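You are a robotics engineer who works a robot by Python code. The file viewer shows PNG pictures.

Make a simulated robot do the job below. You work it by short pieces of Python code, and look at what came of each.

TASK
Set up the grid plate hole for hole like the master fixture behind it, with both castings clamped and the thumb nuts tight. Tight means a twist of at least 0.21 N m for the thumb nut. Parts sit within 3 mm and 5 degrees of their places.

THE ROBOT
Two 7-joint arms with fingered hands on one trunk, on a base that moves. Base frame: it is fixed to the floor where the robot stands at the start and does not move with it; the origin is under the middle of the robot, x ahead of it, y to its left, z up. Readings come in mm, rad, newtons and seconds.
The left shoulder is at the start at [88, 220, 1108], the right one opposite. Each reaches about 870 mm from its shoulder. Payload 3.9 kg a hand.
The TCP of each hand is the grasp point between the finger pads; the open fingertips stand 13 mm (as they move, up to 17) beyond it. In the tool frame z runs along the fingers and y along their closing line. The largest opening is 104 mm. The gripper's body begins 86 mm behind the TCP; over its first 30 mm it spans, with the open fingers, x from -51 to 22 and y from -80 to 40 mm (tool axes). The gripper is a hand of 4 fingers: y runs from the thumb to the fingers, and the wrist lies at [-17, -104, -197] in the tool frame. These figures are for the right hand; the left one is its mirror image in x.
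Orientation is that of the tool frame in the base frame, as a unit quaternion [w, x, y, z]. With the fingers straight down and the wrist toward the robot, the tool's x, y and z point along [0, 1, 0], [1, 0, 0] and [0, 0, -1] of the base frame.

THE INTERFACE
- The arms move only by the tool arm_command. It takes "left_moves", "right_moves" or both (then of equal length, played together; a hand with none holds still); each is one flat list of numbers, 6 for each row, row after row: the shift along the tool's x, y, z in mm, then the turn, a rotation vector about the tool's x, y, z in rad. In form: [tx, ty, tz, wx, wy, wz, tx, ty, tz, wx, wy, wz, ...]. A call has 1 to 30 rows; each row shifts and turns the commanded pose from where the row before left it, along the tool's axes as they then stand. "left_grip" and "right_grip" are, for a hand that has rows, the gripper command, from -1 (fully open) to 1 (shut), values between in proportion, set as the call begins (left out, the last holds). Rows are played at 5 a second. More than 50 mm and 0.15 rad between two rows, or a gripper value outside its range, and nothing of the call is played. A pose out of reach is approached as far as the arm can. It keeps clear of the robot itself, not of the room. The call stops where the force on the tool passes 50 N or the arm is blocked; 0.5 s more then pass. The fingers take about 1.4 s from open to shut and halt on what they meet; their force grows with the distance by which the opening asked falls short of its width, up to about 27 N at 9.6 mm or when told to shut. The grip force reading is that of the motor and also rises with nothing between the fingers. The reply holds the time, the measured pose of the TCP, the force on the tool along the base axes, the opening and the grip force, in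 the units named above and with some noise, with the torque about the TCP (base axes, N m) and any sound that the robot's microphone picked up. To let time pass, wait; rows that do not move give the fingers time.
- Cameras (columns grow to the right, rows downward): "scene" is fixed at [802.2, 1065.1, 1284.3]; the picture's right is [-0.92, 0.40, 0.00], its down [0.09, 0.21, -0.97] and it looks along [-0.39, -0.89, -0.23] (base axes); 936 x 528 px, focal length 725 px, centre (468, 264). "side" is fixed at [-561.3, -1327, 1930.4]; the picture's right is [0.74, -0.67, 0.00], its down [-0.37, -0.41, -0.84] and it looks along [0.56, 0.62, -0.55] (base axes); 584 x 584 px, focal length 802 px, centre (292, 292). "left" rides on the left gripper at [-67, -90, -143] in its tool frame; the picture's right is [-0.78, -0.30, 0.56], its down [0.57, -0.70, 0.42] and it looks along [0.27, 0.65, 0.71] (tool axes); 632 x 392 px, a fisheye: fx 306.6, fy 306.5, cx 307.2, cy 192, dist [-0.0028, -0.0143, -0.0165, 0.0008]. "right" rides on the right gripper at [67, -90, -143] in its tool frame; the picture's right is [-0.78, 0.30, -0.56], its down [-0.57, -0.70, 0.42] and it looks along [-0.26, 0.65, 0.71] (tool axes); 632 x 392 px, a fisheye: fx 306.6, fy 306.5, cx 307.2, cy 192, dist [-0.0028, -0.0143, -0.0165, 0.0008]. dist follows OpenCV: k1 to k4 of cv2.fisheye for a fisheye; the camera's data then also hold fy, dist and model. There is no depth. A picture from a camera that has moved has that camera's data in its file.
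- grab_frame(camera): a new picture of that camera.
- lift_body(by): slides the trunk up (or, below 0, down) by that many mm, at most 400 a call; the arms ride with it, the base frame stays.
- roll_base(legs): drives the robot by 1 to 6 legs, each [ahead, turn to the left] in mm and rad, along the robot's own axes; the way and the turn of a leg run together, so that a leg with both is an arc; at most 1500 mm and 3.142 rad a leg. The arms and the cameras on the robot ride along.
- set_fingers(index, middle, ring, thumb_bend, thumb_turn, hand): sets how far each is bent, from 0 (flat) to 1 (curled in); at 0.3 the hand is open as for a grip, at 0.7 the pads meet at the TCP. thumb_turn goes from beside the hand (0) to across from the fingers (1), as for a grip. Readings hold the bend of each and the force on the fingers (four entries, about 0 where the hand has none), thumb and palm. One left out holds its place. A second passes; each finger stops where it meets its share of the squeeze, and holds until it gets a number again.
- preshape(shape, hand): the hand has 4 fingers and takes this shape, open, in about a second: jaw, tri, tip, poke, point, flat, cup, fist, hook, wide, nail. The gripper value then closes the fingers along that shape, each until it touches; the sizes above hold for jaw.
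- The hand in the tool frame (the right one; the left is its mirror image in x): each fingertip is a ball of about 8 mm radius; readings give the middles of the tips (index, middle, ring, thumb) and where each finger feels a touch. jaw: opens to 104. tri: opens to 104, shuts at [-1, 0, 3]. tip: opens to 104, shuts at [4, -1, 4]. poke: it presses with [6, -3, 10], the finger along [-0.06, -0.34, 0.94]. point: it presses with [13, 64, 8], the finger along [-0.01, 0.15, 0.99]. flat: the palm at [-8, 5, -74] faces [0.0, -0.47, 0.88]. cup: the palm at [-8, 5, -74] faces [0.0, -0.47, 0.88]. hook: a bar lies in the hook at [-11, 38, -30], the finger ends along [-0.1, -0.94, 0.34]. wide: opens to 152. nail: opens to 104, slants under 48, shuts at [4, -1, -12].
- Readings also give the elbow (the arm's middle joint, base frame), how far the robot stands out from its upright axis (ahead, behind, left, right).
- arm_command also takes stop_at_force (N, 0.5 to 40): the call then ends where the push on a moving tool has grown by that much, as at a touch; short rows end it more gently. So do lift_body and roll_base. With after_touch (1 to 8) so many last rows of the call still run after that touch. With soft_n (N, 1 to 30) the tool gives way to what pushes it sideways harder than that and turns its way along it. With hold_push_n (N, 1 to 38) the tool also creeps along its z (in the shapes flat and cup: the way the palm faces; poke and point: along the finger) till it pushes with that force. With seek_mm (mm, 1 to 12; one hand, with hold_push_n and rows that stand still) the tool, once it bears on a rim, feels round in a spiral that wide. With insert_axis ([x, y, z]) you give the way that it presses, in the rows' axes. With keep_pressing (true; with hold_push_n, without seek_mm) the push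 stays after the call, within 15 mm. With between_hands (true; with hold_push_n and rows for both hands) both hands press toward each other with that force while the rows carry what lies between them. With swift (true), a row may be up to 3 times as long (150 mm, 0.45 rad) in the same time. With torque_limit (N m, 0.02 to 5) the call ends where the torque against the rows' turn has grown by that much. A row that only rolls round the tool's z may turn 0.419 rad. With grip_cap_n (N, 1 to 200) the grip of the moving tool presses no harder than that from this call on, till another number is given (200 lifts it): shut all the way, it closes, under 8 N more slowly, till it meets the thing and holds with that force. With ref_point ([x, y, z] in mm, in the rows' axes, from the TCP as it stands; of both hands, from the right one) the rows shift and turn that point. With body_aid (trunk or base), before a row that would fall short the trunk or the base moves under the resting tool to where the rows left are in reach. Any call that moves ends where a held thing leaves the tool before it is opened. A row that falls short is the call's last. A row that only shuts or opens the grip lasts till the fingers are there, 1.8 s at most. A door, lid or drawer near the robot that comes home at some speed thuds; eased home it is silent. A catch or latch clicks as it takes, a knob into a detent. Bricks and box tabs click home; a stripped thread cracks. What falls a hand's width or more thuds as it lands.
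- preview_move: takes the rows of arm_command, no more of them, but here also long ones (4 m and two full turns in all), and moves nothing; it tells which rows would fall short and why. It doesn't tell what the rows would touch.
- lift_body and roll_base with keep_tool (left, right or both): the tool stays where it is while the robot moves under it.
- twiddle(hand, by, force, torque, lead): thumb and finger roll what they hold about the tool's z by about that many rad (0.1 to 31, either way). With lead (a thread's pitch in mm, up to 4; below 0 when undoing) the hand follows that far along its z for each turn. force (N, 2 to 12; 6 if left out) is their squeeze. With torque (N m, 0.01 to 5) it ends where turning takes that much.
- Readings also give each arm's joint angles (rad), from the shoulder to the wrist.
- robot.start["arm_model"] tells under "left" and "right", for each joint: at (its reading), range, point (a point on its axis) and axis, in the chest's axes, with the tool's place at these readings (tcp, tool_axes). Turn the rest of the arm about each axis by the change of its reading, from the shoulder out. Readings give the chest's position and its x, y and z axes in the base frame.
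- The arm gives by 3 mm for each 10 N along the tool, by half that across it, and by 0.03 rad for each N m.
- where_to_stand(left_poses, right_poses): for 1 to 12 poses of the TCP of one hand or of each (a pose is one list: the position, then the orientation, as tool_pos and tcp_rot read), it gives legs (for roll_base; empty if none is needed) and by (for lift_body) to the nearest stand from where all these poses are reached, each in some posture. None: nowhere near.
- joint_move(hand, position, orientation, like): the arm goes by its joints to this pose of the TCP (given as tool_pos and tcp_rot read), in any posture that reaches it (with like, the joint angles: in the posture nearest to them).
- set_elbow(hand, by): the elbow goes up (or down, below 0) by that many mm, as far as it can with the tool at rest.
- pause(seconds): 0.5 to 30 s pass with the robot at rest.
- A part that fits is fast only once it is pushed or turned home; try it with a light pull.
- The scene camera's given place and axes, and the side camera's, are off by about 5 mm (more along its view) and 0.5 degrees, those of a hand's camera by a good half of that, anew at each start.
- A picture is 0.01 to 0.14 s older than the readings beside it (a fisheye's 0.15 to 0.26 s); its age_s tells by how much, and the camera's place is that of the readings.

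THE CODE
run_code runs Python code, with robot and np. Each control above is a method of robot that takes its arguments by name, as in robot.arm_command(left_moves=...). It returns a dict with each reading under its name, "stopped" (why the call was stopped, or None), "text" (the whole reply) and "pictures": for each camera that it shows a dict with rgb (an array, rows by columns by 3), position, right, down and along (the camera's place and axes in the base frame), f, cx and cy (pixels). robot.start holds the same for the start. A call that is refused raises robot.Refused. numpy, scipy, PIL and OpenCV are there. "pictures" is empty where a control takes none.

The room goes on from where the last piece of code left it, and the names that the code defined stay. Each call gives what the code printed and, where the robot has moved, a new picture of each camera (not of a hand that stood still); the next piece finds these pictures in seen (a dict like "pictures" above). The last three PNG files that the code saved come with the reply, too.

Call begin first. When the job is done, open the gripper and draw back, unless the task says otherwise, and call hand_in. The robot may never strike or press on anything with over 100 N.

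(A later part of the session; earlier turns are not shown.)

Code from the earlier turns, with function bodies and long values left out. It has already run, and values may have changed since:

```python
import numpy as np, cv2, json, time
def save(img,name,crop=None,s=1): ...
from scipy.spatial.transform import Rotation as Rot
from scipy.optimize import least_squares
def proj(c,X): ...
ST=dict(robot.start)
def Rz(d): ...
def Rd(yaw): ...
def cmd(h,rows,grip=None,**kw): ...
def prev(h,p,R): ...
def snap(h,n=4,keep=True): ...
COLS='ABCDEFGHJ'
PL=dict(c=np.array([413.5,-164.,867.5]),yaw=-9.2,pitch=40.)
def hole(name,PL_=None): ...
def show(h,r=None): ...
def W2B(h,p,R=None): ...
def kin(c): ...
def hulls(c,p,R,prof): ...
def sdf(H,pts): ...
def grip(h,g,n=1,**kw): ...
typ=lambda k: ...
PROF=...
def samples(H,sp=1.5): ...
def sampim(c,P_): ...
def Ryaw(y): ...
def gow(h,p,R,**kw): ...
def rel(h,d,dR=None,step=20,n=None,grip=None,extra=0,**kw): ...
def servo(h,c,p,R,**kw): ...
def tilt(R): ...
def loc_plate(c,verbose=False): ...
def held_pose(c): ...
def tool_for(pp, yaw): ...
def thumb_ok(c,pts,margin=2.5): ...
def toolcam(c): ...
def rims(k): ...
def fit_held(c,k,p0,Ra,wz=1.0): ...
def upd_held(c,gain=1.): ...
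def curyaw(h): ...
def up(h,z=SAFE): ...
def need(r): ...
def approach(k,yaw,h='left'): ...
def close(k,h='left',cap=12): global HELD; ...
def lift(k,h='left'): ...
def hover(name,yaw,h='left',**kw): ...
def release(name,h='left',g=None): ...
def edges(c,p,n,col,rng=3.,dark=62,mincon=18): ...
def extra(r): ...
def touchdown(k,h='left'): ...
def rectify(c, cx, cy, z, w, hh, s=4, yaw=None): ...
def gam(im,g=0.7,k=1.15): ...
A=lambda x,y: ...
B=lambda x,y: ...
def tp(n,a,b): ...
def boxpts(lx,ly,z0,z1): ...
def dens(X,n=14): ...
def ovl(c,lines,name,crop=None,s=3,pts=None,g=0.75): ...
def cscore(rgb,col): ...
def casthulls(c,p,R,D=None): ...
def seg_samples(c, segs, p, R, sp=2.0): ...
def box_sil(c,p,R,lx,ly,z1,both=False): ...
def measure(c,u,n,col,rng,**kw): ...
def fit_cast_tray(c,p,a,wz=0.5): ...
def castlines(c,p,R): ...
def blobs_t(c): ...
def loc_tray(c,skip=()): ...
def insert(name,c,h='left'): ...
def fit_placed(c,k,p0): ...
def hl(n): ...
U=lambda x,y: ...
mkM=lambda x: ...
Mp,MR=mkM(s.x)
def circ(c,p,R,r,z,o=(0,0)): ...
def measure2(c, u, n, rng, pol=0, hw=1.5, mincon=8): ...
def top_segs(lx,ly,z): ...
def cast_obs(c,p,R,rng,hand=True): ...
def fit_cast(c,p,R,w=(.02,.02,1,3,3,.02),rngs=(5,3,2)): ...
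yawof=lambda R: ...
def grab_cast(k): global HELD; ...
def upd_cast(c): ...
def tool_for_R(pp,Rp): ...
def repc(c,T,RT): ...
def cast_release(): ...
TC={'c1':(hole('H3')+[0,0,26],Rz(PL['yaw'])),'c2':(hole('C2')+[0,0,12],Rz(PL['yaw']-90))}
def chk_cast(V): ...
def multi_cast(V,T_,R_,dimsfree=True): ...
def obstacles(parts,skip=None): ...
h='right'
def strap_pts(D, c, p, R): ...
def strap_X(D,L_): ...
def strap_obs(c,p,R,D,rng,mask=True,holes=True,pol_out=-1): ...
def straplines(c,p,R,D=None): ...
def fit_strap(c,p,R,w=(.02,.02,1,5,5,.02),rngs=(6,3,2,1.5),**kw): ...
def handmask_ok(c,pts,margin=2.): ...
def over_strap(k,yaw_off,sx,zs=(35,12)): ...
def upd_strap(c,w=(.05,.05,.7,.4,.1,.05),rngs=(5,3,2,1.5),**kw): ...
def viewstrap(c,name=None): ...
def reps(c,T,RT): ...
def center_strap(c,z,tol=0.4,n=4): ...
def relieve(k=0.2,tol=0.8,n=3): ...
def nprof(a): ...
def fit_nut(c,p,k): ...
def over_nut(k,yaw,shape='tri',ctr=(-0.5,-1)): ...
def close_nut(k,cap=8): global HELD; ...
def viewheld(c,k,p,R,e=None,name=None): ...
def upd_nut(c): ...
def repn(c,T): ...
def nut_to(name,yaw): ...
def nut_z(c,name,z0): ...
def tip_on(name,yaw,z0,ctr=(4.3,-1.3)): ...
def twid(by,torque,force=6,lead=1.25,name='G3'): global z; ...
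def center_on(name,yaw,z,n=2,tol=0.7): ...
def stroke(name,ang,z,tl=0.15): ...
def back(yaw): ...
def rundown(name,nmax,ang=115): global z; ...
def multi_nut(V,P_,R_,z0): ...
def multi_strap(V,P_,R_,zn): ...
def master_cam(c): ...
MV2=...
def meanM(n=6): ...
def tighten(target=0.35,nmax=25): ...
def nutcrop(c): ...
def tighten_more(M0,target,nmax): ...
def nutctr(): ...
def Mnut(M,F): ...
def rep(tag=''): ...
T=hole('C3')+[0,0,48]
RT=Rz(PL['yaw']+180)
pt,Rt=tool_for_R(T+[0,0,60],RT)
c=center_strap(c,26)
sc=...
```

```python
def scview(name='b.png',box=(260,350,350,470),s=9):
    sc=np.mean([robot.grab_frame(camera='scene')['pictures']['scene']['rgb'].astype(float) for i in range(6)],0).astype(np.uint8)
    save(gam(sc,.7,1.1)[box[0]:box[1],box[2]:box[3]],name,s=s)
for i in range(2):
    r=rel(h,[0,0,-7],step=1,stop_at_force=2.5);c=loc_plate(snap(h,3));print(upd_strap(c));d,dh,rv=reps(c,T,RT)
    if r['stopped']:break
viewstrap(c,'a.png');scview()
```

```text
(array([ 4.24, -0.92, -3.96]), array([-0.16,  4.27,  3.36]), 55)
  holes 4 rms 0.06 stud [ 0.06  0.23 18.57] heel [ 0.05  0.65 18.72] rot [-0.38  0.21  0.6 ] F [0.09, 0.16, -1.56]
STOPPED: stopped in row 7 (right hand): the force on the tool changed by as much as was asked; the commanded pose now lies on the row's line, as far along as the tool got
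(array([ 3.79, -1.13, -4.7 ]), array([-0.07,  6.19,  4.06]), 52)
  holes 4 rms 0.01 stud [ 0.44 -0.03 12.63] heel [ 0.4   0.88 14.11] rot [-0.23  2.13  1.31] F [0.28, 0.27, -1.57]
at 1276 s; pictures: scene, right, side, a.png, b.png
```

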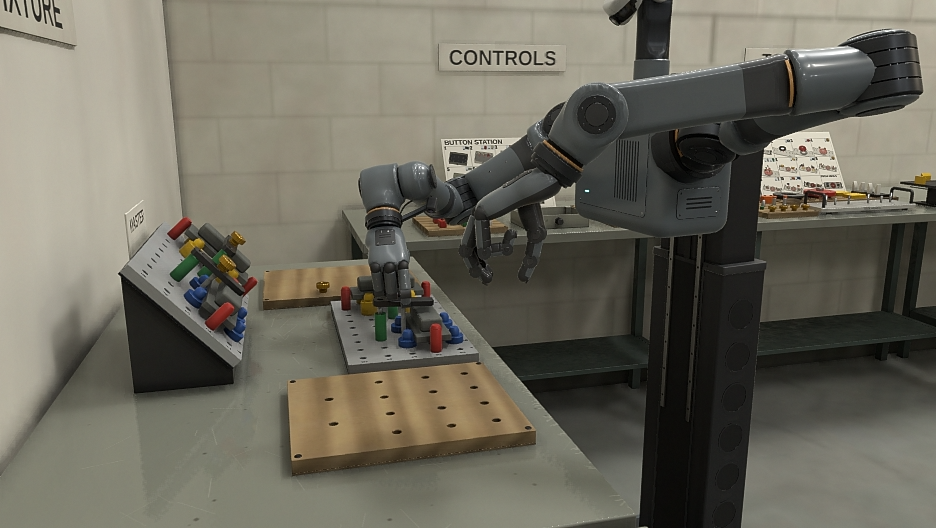

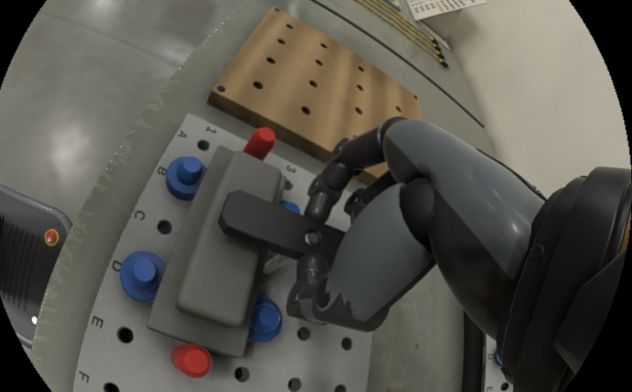

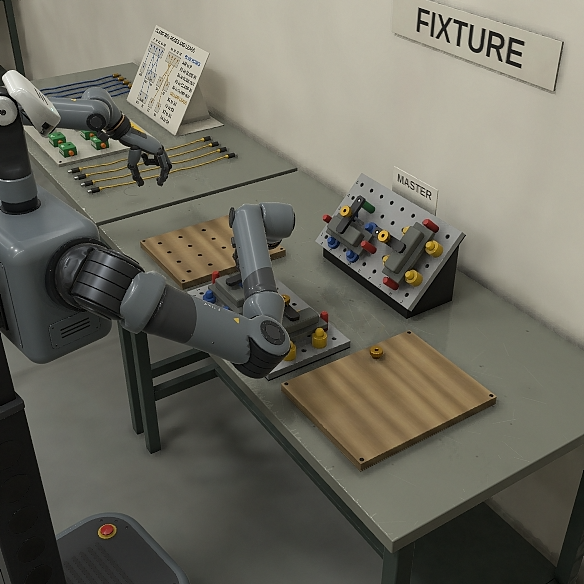

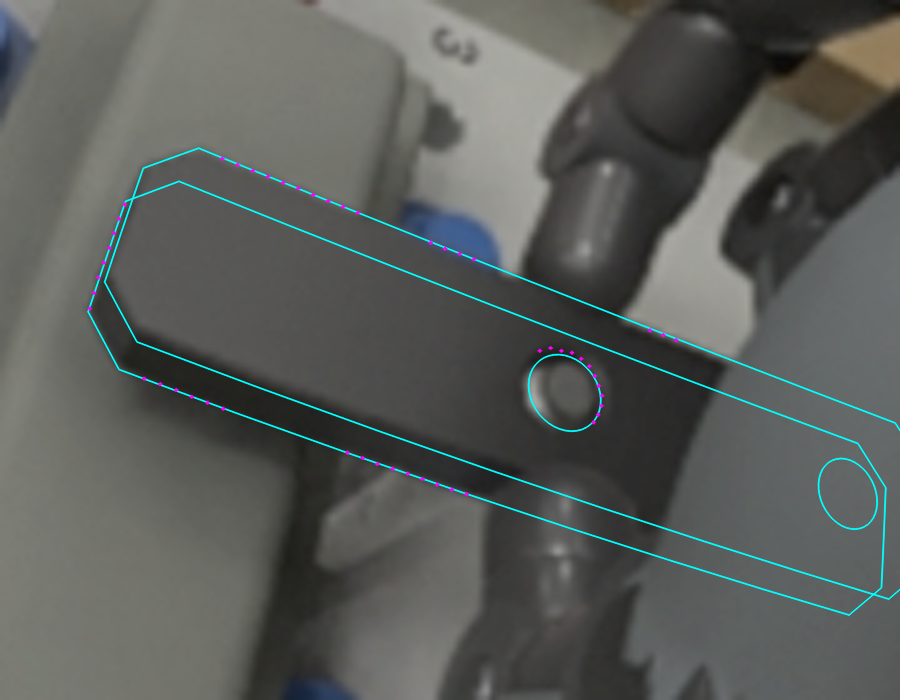

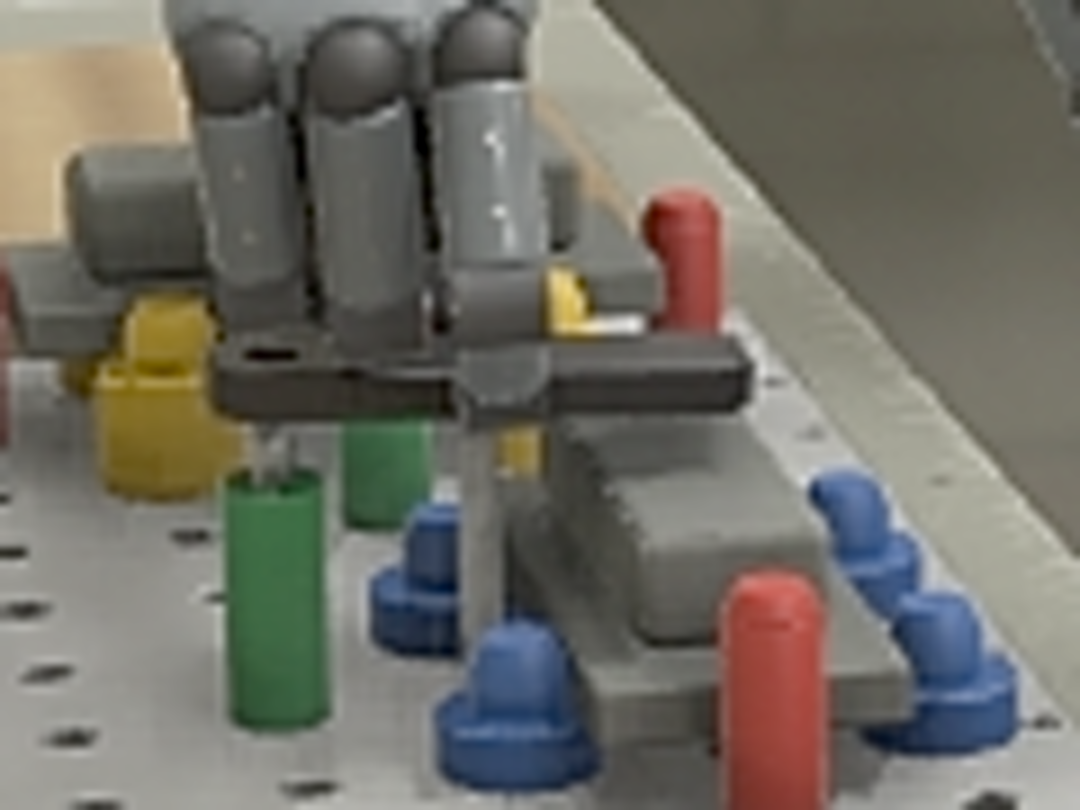

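```python
rel(h,[-0.2,0,0],Rz(-1.2));c=loc_plate(snap(h,3));print(upd_strap(c));d,dh,rv=reps(c,T,RT)
for i in range(2):
    r=rel(h,[0,0,-4],step=1,stop_at_force=2.5);c=loc_plate(snap(h,3));print(upd_strap(c));d,dh,rv=reps(c,T,RT)
    if r['stopped']:break
viewstrap(c,'a.png');scview()
```

```text
(array([ 3.84, -0.92, -4.7 ]), array([0.01, 6.28, 3.74]), 51)
  holes 5 rms 0.14 stud [ 0.21 -0.32 12.95] heel [ 0.18 -0.38 14.54] rot [-0.19  2.28 -0.08] F [1.14, 2.05, -1.32]
(array([ 3.86, -1.22, -4.67]), array([0.04, 7.14, 3.28]), 46)
  holes 4 rms 0.07 stud [ 0.72 -0.47  8.75] heel [ 0.66 -0.84 10.9 ] rot [-0.15  3.07 -0.53] F [-0.46, 0.49, -2.09]
STOPPED: stopped in row 4 (right hand): the force on the tool changed by as much as was asked; the commanded pose now lies on the row's line, as far along as the tool got
(array([ 3.86, -1.13, -4.63]), array([0.06, 7.99, 2.74]), 47)
  holes 4 rms 0.04 stud [ 0.37 -0.37  5.79] heel [ 0.27 -1.11  8.61] rot [ 0.1   4.04 -1.06] F [0.39, 2.68, -1.96]
at 1282 s; pictures: scene, right, side, a.png, b.png
```

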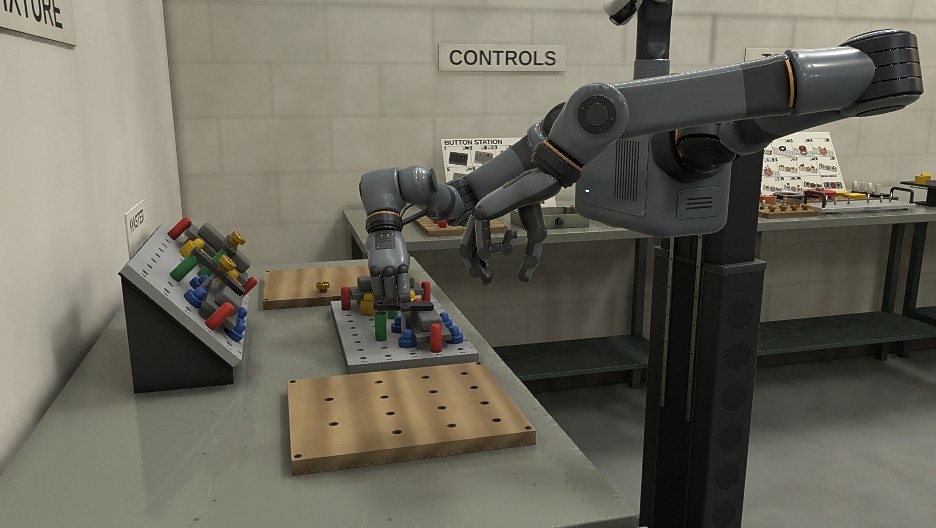

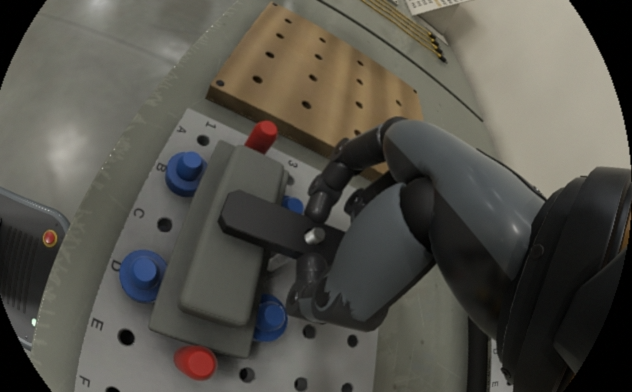

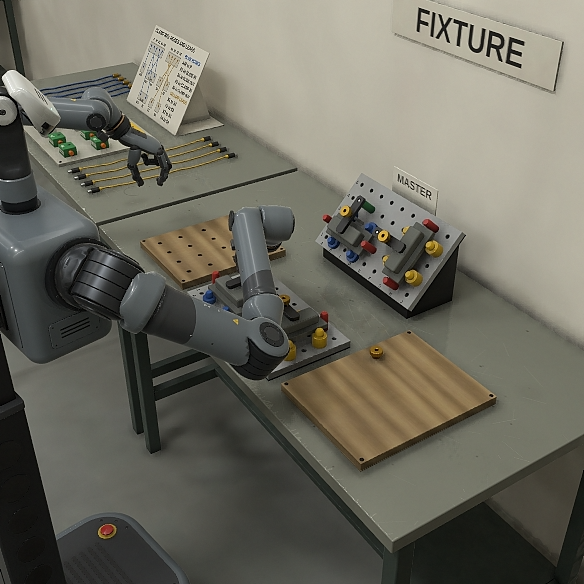

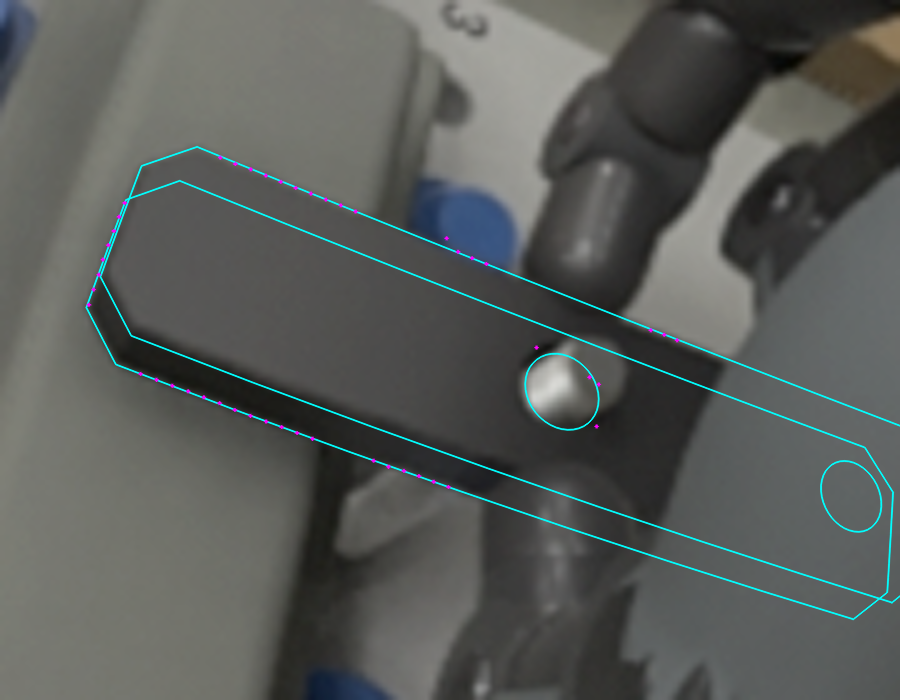

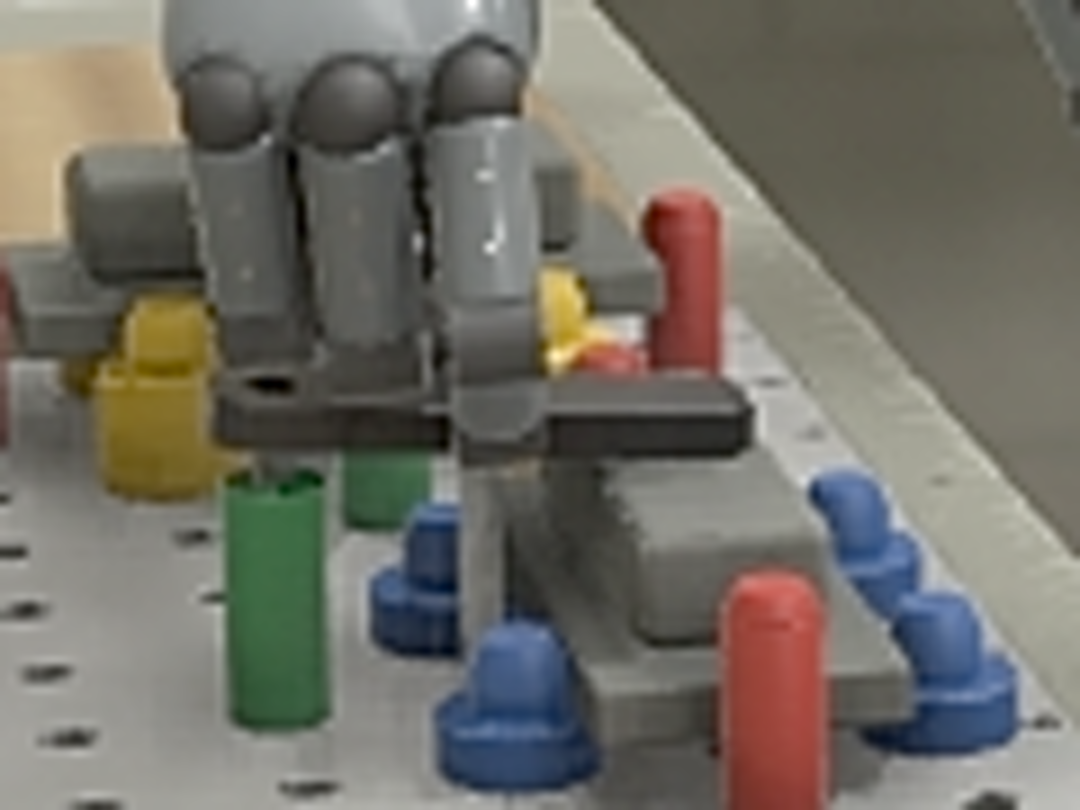

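```python
relieve(0.2,1.0,2);c=loc_plate(snap(h,3));print(upd_strap(c));d,dh,rv=reps(c,T,RT)
r=rel(h,[0,0,-3],step=1,stop_at_force=3);c=loc_plate(snap(h,3));print(upd_strap(c));d,dh,rv=reps(c,T,RT)
viewstrap(c,'a.png');scview()
```

```text
F [ 0.48  2.29 -2.82]
   F [ 0.07  0.64 -2.23]
(array([ 3.83, -1.28, -4.59]), array([0.08, 8.24, 2.78]), 46)
  holes 4 rms 0.04 stud [ 0.58 -0.49  5.85] heel [ 0.46 -1.21  8.9 ] rot [-0.05  4.37 -1.04] F [0.03, 0.31, -1.36]
(array([ 4.11, -1.67, -4.58]), array([0.01, 5.39, 1.58]), 46)
  holes 4 rms 0.06 stud [ 0.36 -0.49  3.43] heel [ 0.32 -2.02  4.32] rot [-0.12  1.28 -2.18] F [1.23, 2.5, -0.58]
at 1286 s; pictures: scene, side, a.png, b.png
```

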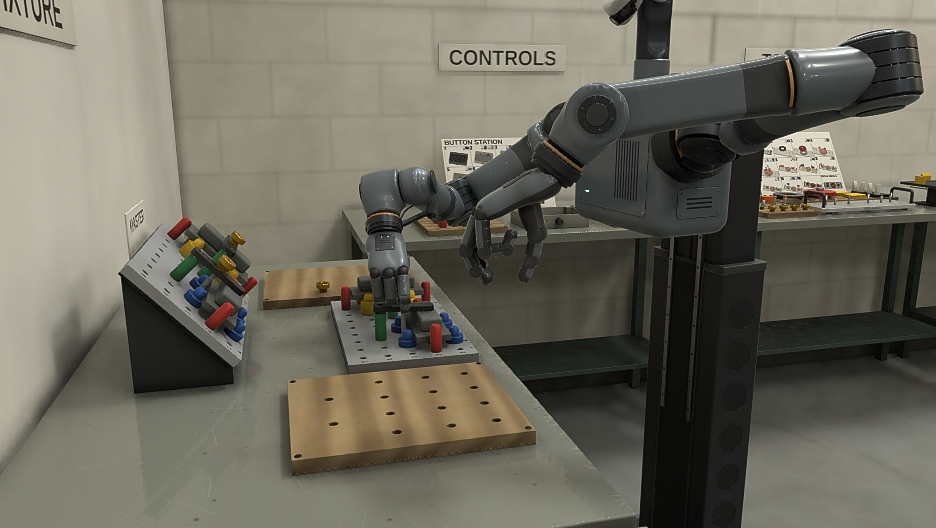

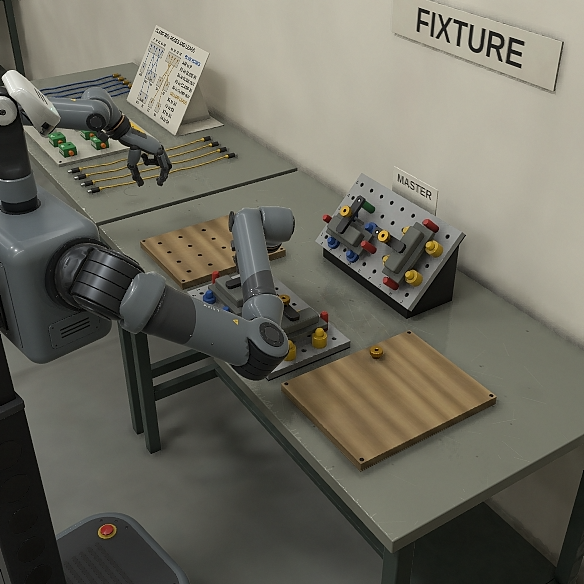

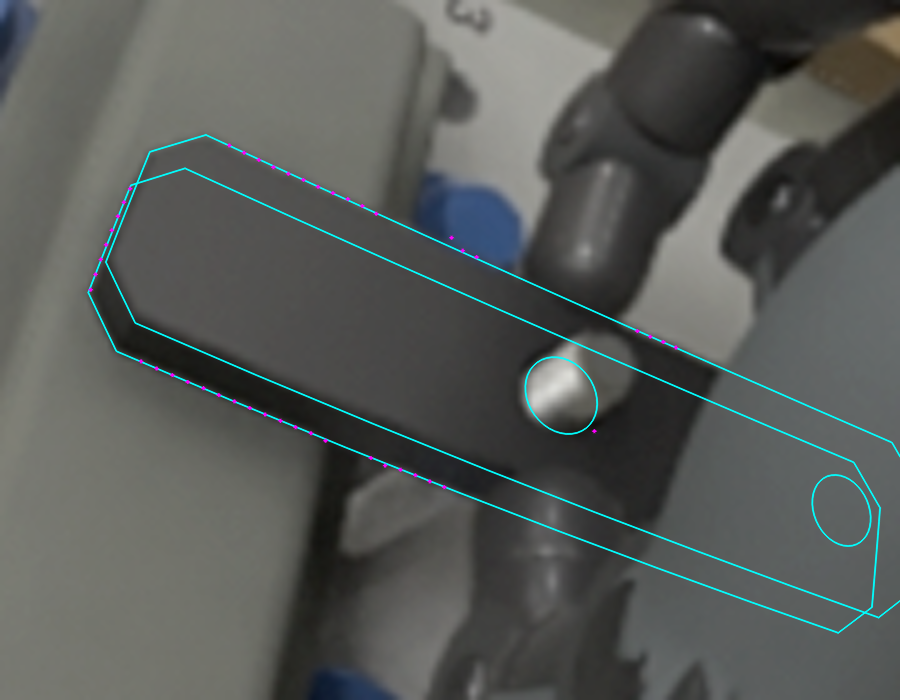

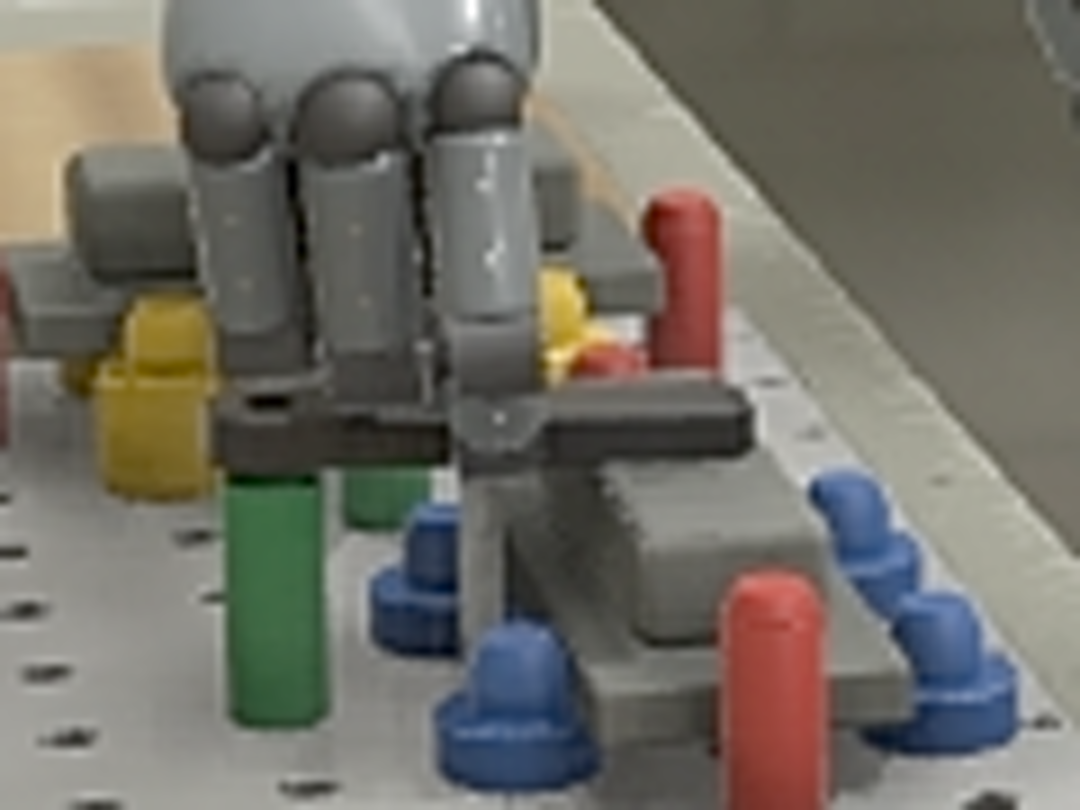

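```python
rel(h,[0.1,0.4,0],Rz(1.5));c=loc_plate(snap(h,3));print(upd_strap(c));d,dh,rv=reps(c,T,RT)
r=rel(h,[0,0,-3],step=1,stop_at_force=3);c=loc_plate(snap(h,3));print(upd_strap(c));d,dh,rv=reps(c,T,RT)
relieve(0.2,1.0,2)
r=cmd(h,[[0]*6]*6,hold_push_n=3);c=loc_plate(snap(h,3));print(upd_strap(c));d,dh,rv=reps(c,T,RT)
viewstrap(c,'a.png');scview()
```

```text
(array([ 4.11, -1.82, -4.61]), array([-0.01,  4.89,  1.59]), 45)
  holes 4 rms 0.08 stud [ 0.29 -0.58  2.66] heel [ 0.28 -1.2   3.11] rot [ 0.    0.64 -0.89] F [2.55, 1.85, -1.72]
STOPPED: stopped in row 3 (right hand): the force on the tool changed by as much as was asked; the commanded pose now lies on the row's line, as far along as the tool got
(array([ 4.15, -2.09, -4.64]), array([-0.02,  4.37,  1.88]), 44)
  holes 4 rms 0.06 stud [ 0.13 -0.53  2.37] heel [ 0.13 -0.93  2.47] rot [-0.08  0.14 -0.58] F [2.19, 1.4, -2.11]
   F [ 1.7   1.32 -1.74]
   F [-0.17  0.27 -1.44]
(array([ 3.92, -1.68, -4.69]), array([-0.04,  3.81,  2.55]), 46)
  holes 4 rms 0.10 stud [ 0.29 -0.21  0.87] heel [ 0.28 -0.16  0.56] rot [-0.24 -0.44  0.07] F [2.32, 1.07, 2.24]
at 1292 s; pictures: scene, side, a.png, b.png
```

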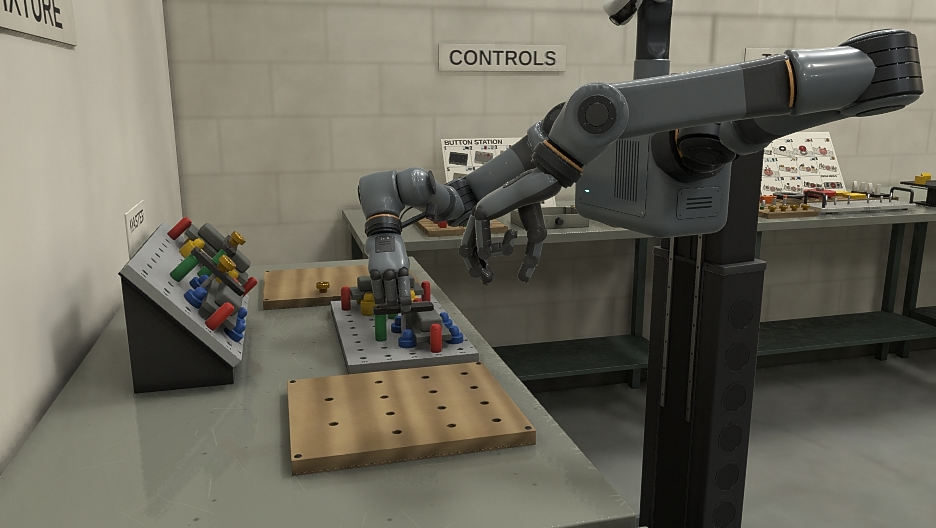

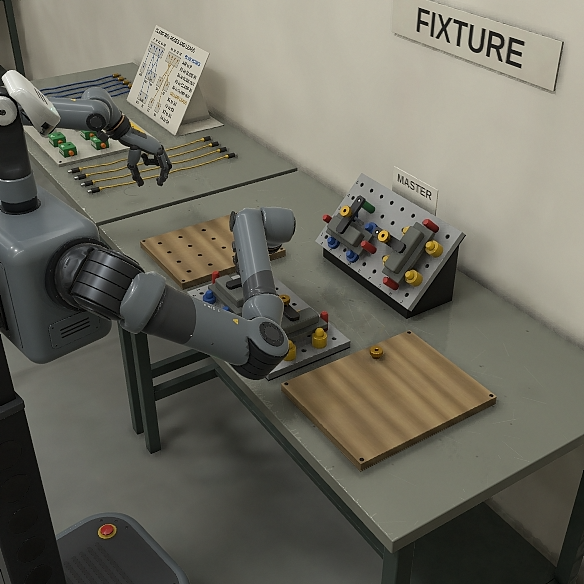

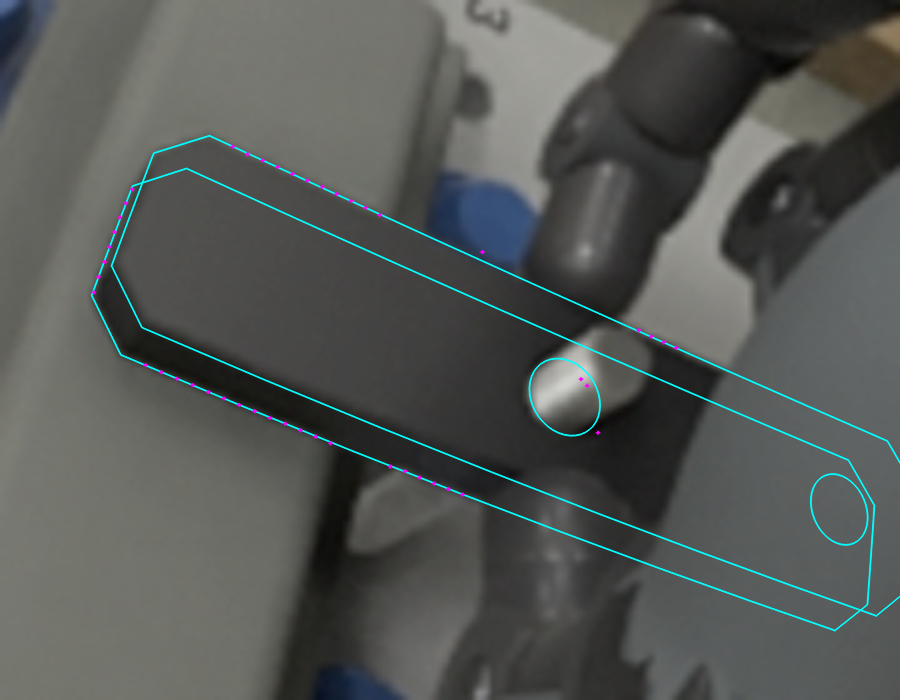

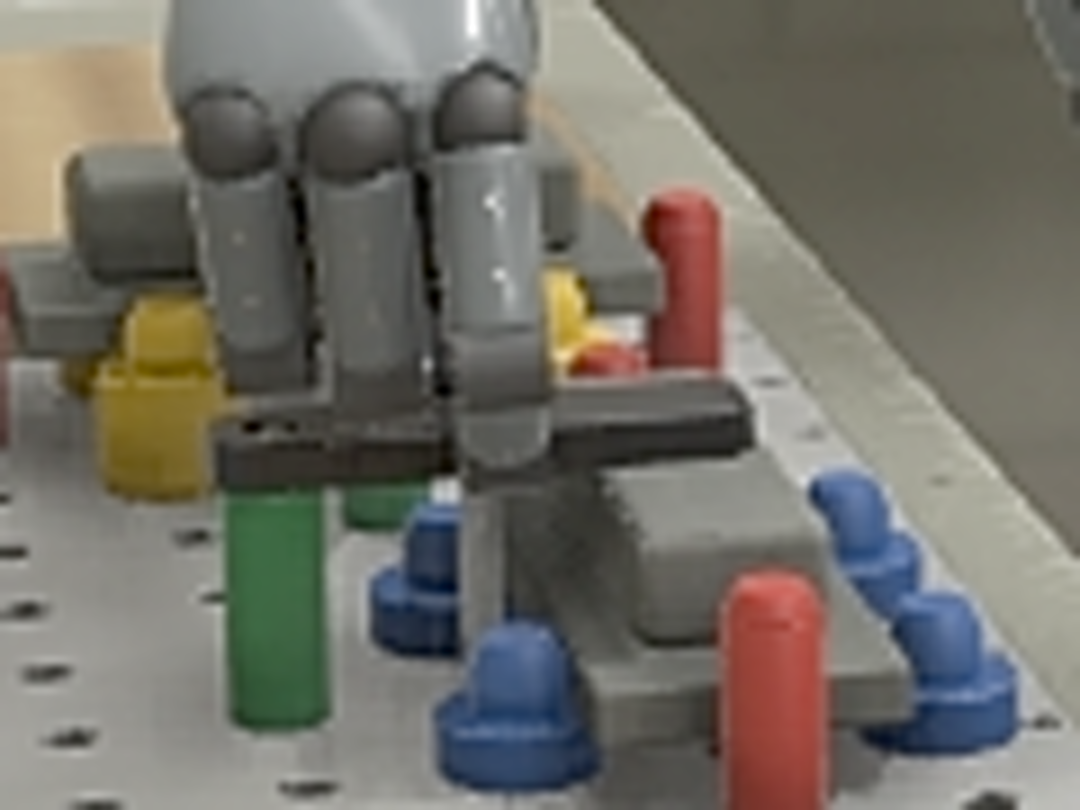

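```python
relieve(0.15,1.2,1)
r=grip(h,0.3,n=2);show(h)
r=rel(h,[0,0,45],step=6,stop_at_force=3);show(h)
V3=[]
c=loc_plate(snap(h));V3.append(c)
for yaw,dd in((84,[20,-10,105]),(40,[15,25,105]),(10,[10,0,110])):
    need(gow(h,hole('C3')+dd,Ryaw(yaw),step=15));c=loc_plate(snap(h));V3.append(c);print(len(c['m']),c['err'])
x,n=multi_strap(V3,hole('C3')+[0,0,48.5],RT,-500);print('mine',x,n)
ims=[]
for c in V3[1:]:
    pp=hole('C3')+[0,0,48.5]+RT@x[:3];RR=RT@Rot.from_rotvec(np.radians(x[3:])).as_matrix();u=proj(c,pp[None])[0].astype(int)
    ims.append(ovl(c,straplines(c,pp,RR),None,(u[0]-70,u[1]-70,u[0]+70,u[1]+70),3))
save(np.hstack([np.array(i) for i in ims]),'a.png',s=1);scview()
```

```text
F [2.27 1.23 1.66]
right t 1294.8 p [425.  -84.6 913.8] yaw 71.04 z [-0.076, 0.007] F [-0.4, 0.0, -0.1] M [-0.02, -0.03, 0.03] gap 36.4 gf 0.1 J [ 0.73  0.65 -0.73  1.83  1.22 -1.25 -0.22] elb [168.0, -428.0, 1046.0]
right t 1297.0 p [424.3 -84.6 959.7] yaw 71.04 z [-0.076, 0.007] F [-0.2, 0.9, 0.3] M [-0.01, 0.01, 0.0] gap 36.4 gf 0.0 J [ 0.79  0.67 -0.68  1.87  1.26 -1.32 -0.17] elb [181.0, -429.0, 1063.0]
11 0.14206478909663314
9 0.10261143551567331
7 0.10298835526674283
mine [ 0.03  0.75  1.58  2.14 -0.71  0.09] [70, 78, 57, 90]
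at 1303 s; pictures: scene, right, side, a.png, b.png
```

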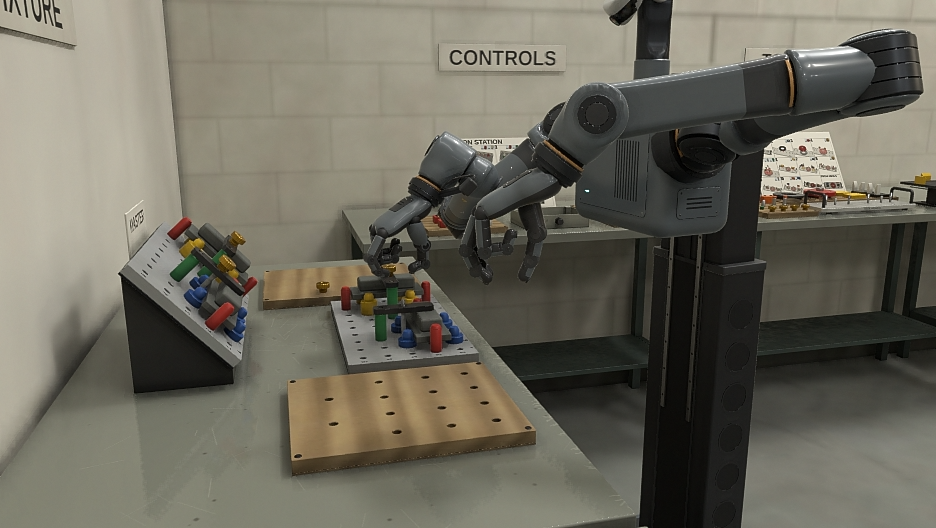

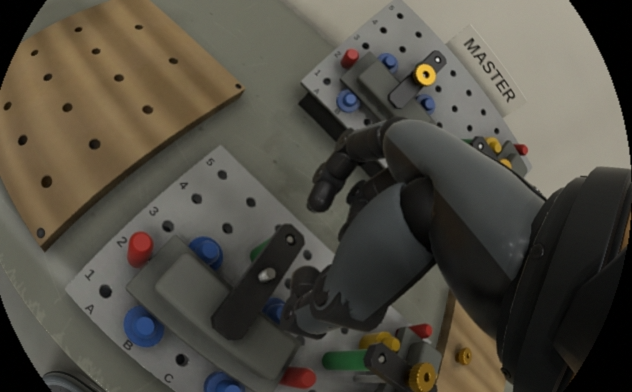

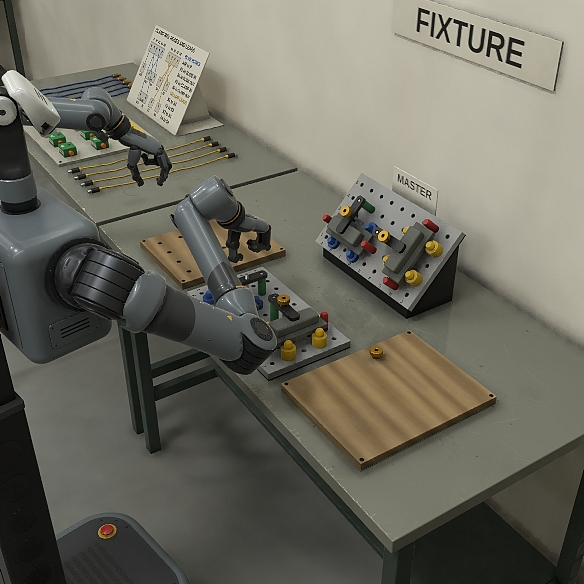

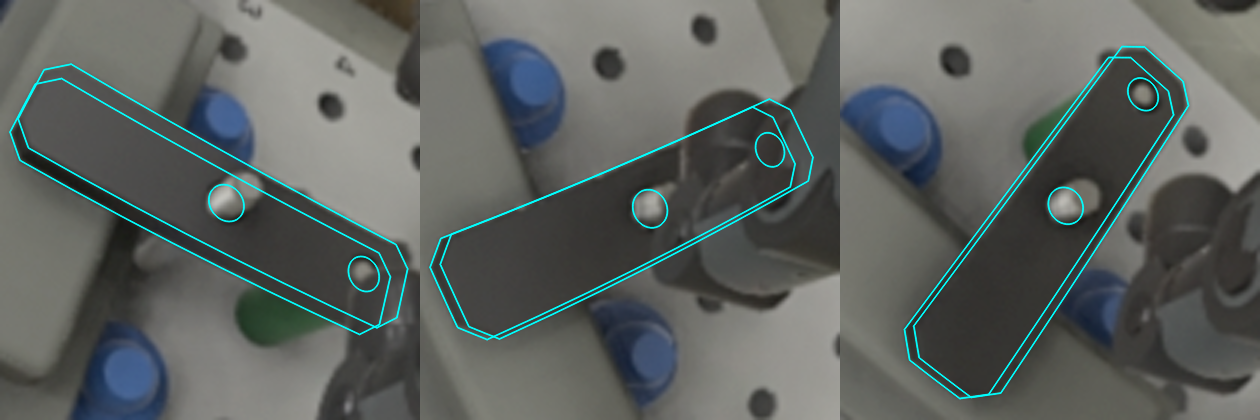

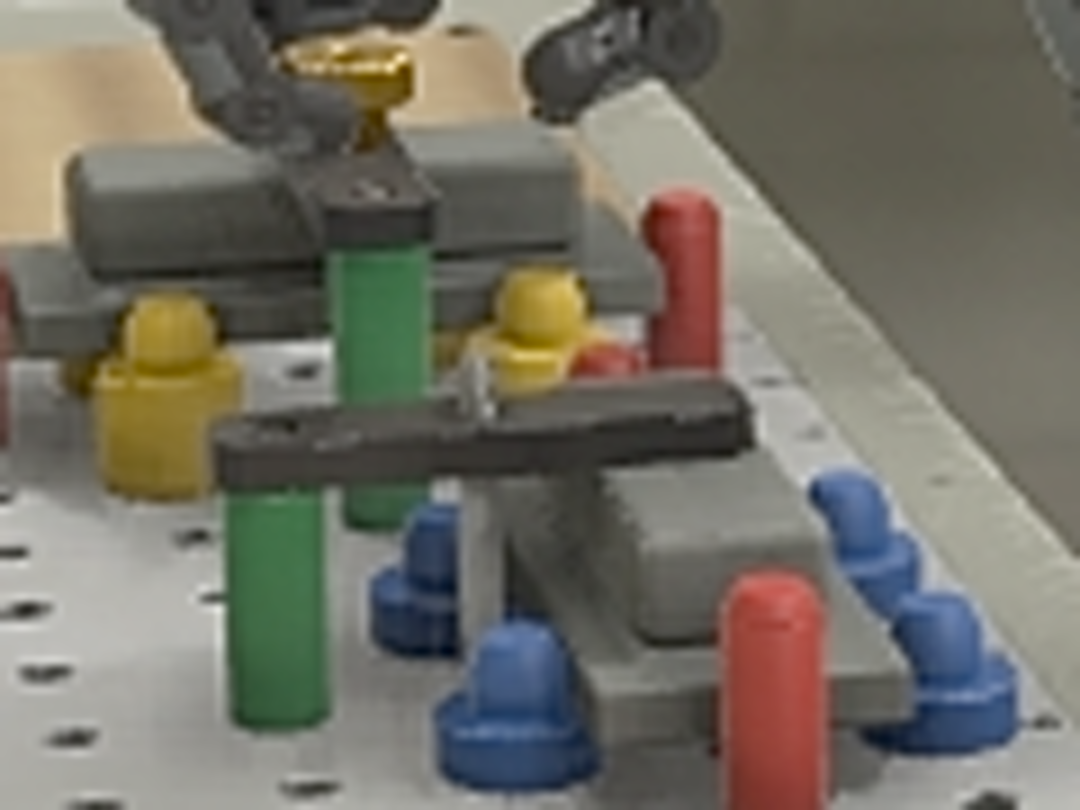

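```python
print(Mp,MR,len(MV2))
def mhole(name):
    i=COLS.index(name[0]);j=int(name[1])-1;return Mp+MR@np.array([(j-2)*40,-(i-4)*40,0.])
try:
    xm,nm=multi_strap(MV2,mhole('C3')+MR[:,2]*48.5,MR@Rz(180),8);print('master C3',xm,nm)
    print('master nut',multi_nut(MV2,mhole('C3'),MR,58))
    print('master nut G3',multi_nut(MV2,mhole('G3'),MR,72))
except Exception as e: print('ERR',e)
print(TC)
sc=robot.grab_frame(camera='scene')['pictures']['scene']
u=proj(sc,np.array([hole('C3')+[0,0,49]+RT@[s_,0,0] for s_ in(-52,52)]));print(u,np.degrees(np.arctan2(u[1,1]-u[0,1],u[1,0]-u[0,0])))
```

```text
[ 738.37 -215.55  969.12] [[ 0.66  0.16 -0.73]
 [-0.11  0.99  0.12]
 [ 0.74 -0.    0.67]] 8
master C3 [ 0.24  0.13  1.36  0.03 -0.23 -0.02] [65, 0, 0, 30, 77, 9, 81, 57]
master nut (array([-0.  , -0.11, 61.11, -0.69]), [38, 0, 0, 34, 63, 0, 75, 65])
master nut G3 (array([-0.54, -0.14, 76.38, -1.06]), [93, 56, 0, 49, 49, 52, 41, 0])
{'c1': (array([ 388.31, -280.96,  893.5 ]), array([[ 0.99,  0.16,  0.  ],
       [-0.16,  0.99, -0.  ],
       [-0.  ,  0.  ,  1.  ]])), 'c2': (array([380.81, -77.13, 879.5 ]), array([[-0.16,  0.99,  0.  ],
       [-0.99, -0.16, -0.  ],
       [-0.  ,  0.  ,  1.  ]]))}
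[[375.15 312.73]
 [434.5  308.38]] -4.190575258966487
at 1303 s; pictures: none, as the robot has not moved
```

```python
print(PROF['n'])
def multi_nut2(V,P_,R_,z0,off=0.3):
    x=np.r_[0,0,z0]
    for rng in(5,3,2):
        O=[]
        for c in V:
            s_,n_=samples(hulls(c,P_+R_@x[:3],R_,PROF['n'][:1]),1.);ok=handmask_ok(c,s_,2)
            O.append(edges(c,s_[ok],n_[ok],'yellow',rng,dark=0) if ok.sum() else np.zeros((0,2)))
        s=least_squares(lambda x:np.concatenate([(sdf(hulls(c,P_+R_@x[:3],R_,PROF['n'][:1]),e)-off) for c,e in zip(V,O) if len(e)]+[x[:2]*3]),x,loss='soft_l1',f_scale=.4);x=s.x
    return x,[len(e) for e in O],np.median(abs(s.fun))
print(multi_nut2(MV2,mhole('C3'),MR,58),multi_nut2(MV2,mhole('G3'),MR,72))
ims=[]
for c in MV2:
    row=[]
    for nm,zz in(('C3',58.4),('G3',72.4)):
        P_=mhole(nm)+MR[:,2]*zz;u=proj(c,P_[None])[0].astype(int)
        if 30<u[0]<600 and 30<u[1]<360: ims.append(np.array(ovl(c,[np.vstack([a,a[:1]]) for a in hulls(c,P_,MR,PROF['n'])],None,(u[0]-25,u[1]-25,u[0]+25,u[1]+25),6)))
print(len(ims))
while len(ims)%4: ims.append(0*ims[0])
save(np.vstack([np.hstack(ims[i:i+4]) for i in range(0,len(ims),4)]),'a.png',s=1)
scview('b.png',(205,345,160,290),8)
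```

```text
[[(10, 13.5), (19.7, 13.5)], [(0, 8.0), (10, 8.0)]]
(array([ 0.02,  0.12, 57.97]), [46, 0, 0, 33, 62, 0, 74, 65], np.float64(0.5289053284270377)) (array([ 0.02, -0.1 , 72.11]), [92, 55, 0, 48, 47, 50, 38, 0], np.float64(0.6191303009891584))
7
at 1303 s; pictures: a.png, b.png
```

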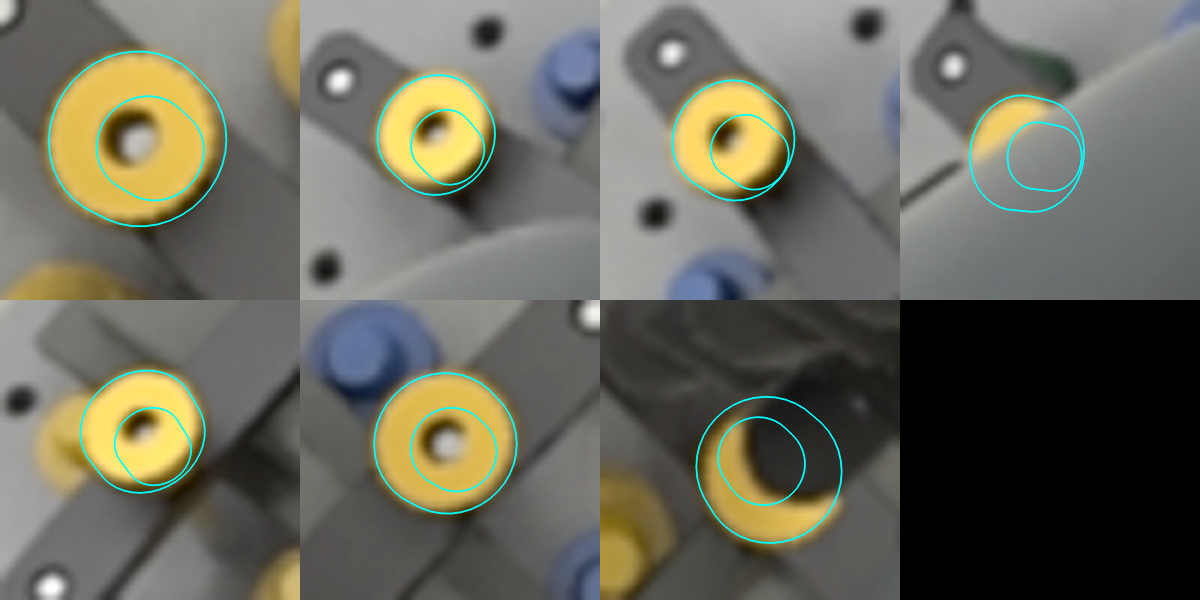

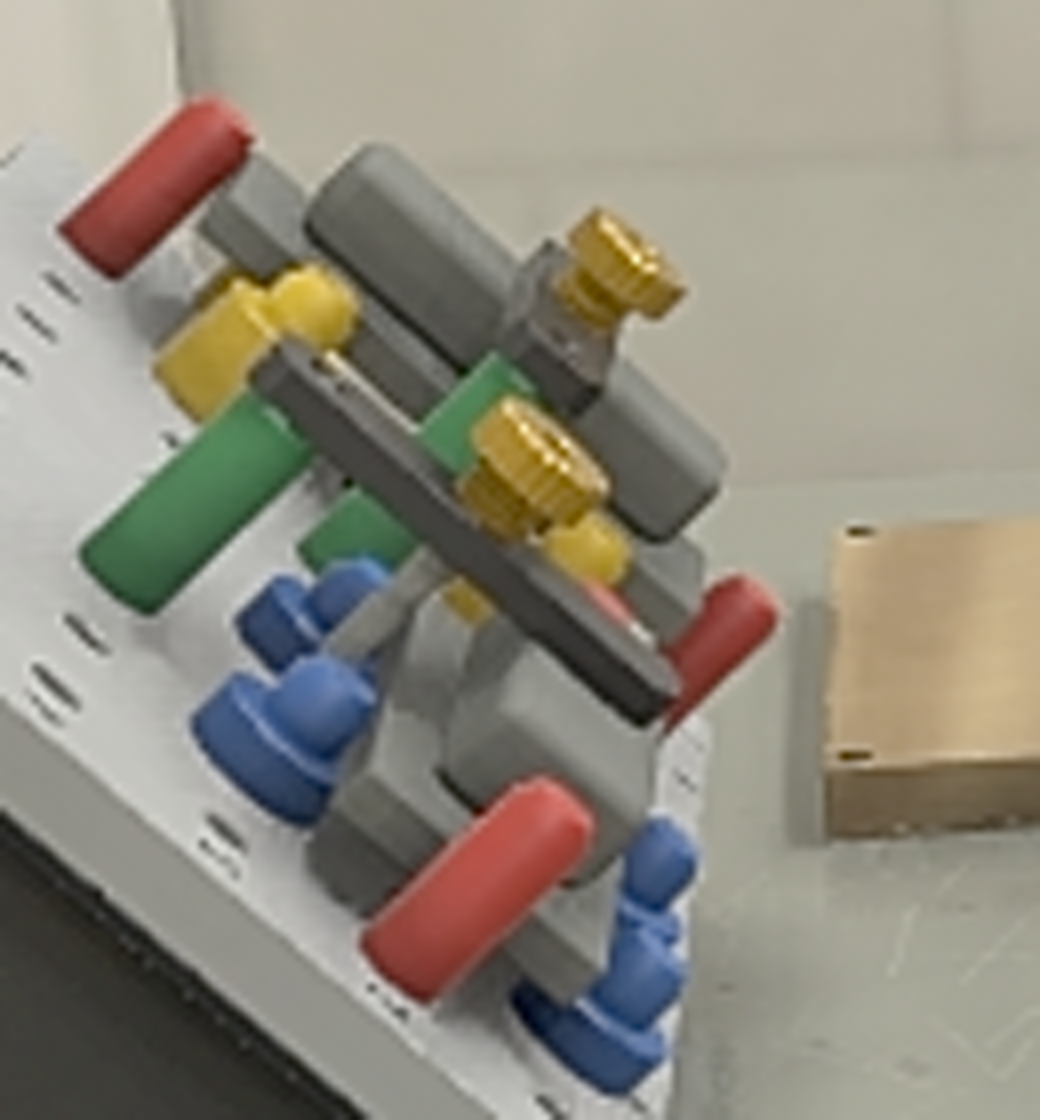

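```python
up(h,1020)
need(gow(h,[450,-300,1020],Rd(40),step=30));show(h)
c,p,e=over_nut('n1',40);show(h)
ovl(c,[np.vstack([a,a[:1]]) for a in hulls(c,p,np.eye(3),PROF['n'])],'a.png',(220,170,400,310),5,e);
```

```text
right t 1306.1 p [ 448.9 -301.7 1024. ] yaw 40.35 z [-0.001, 0.003] F [0.6, -0.2, -0.6] M [0.02, 0.05, 0.01] gap 36.4 gf 0.1 J [ 0.47  0.93 -0.18  2.04  1.18 -1.44  0.01] elb [95.0, -512.0, 1061.0]
[ 478.91 -441.09  867.51] in tool [ 0.67 -1.78 62.12] 92
[ 478.05 -440.79  867.54] in tool [-0.19 -2.18 38.69] 86
[ 480.81 -441.5   867.56] in tool [-1.67 -0.31 18.28] 93
right t 1314.6 p [ 480.8 -441.3  888.3] yaw 40.87 z [0.0, 0.0] F [0.9, -0.9, 0.7] M [0.03, 0.0, 0.01] gap 40.2 gf 0.1 J [ 0.33  0.9  -0.12  1.62  1.25 -1.24 -0.51] elb [62.0, -513.0, 1039.0]
at 1315 s; pictures: scene, right, side, a.png
```

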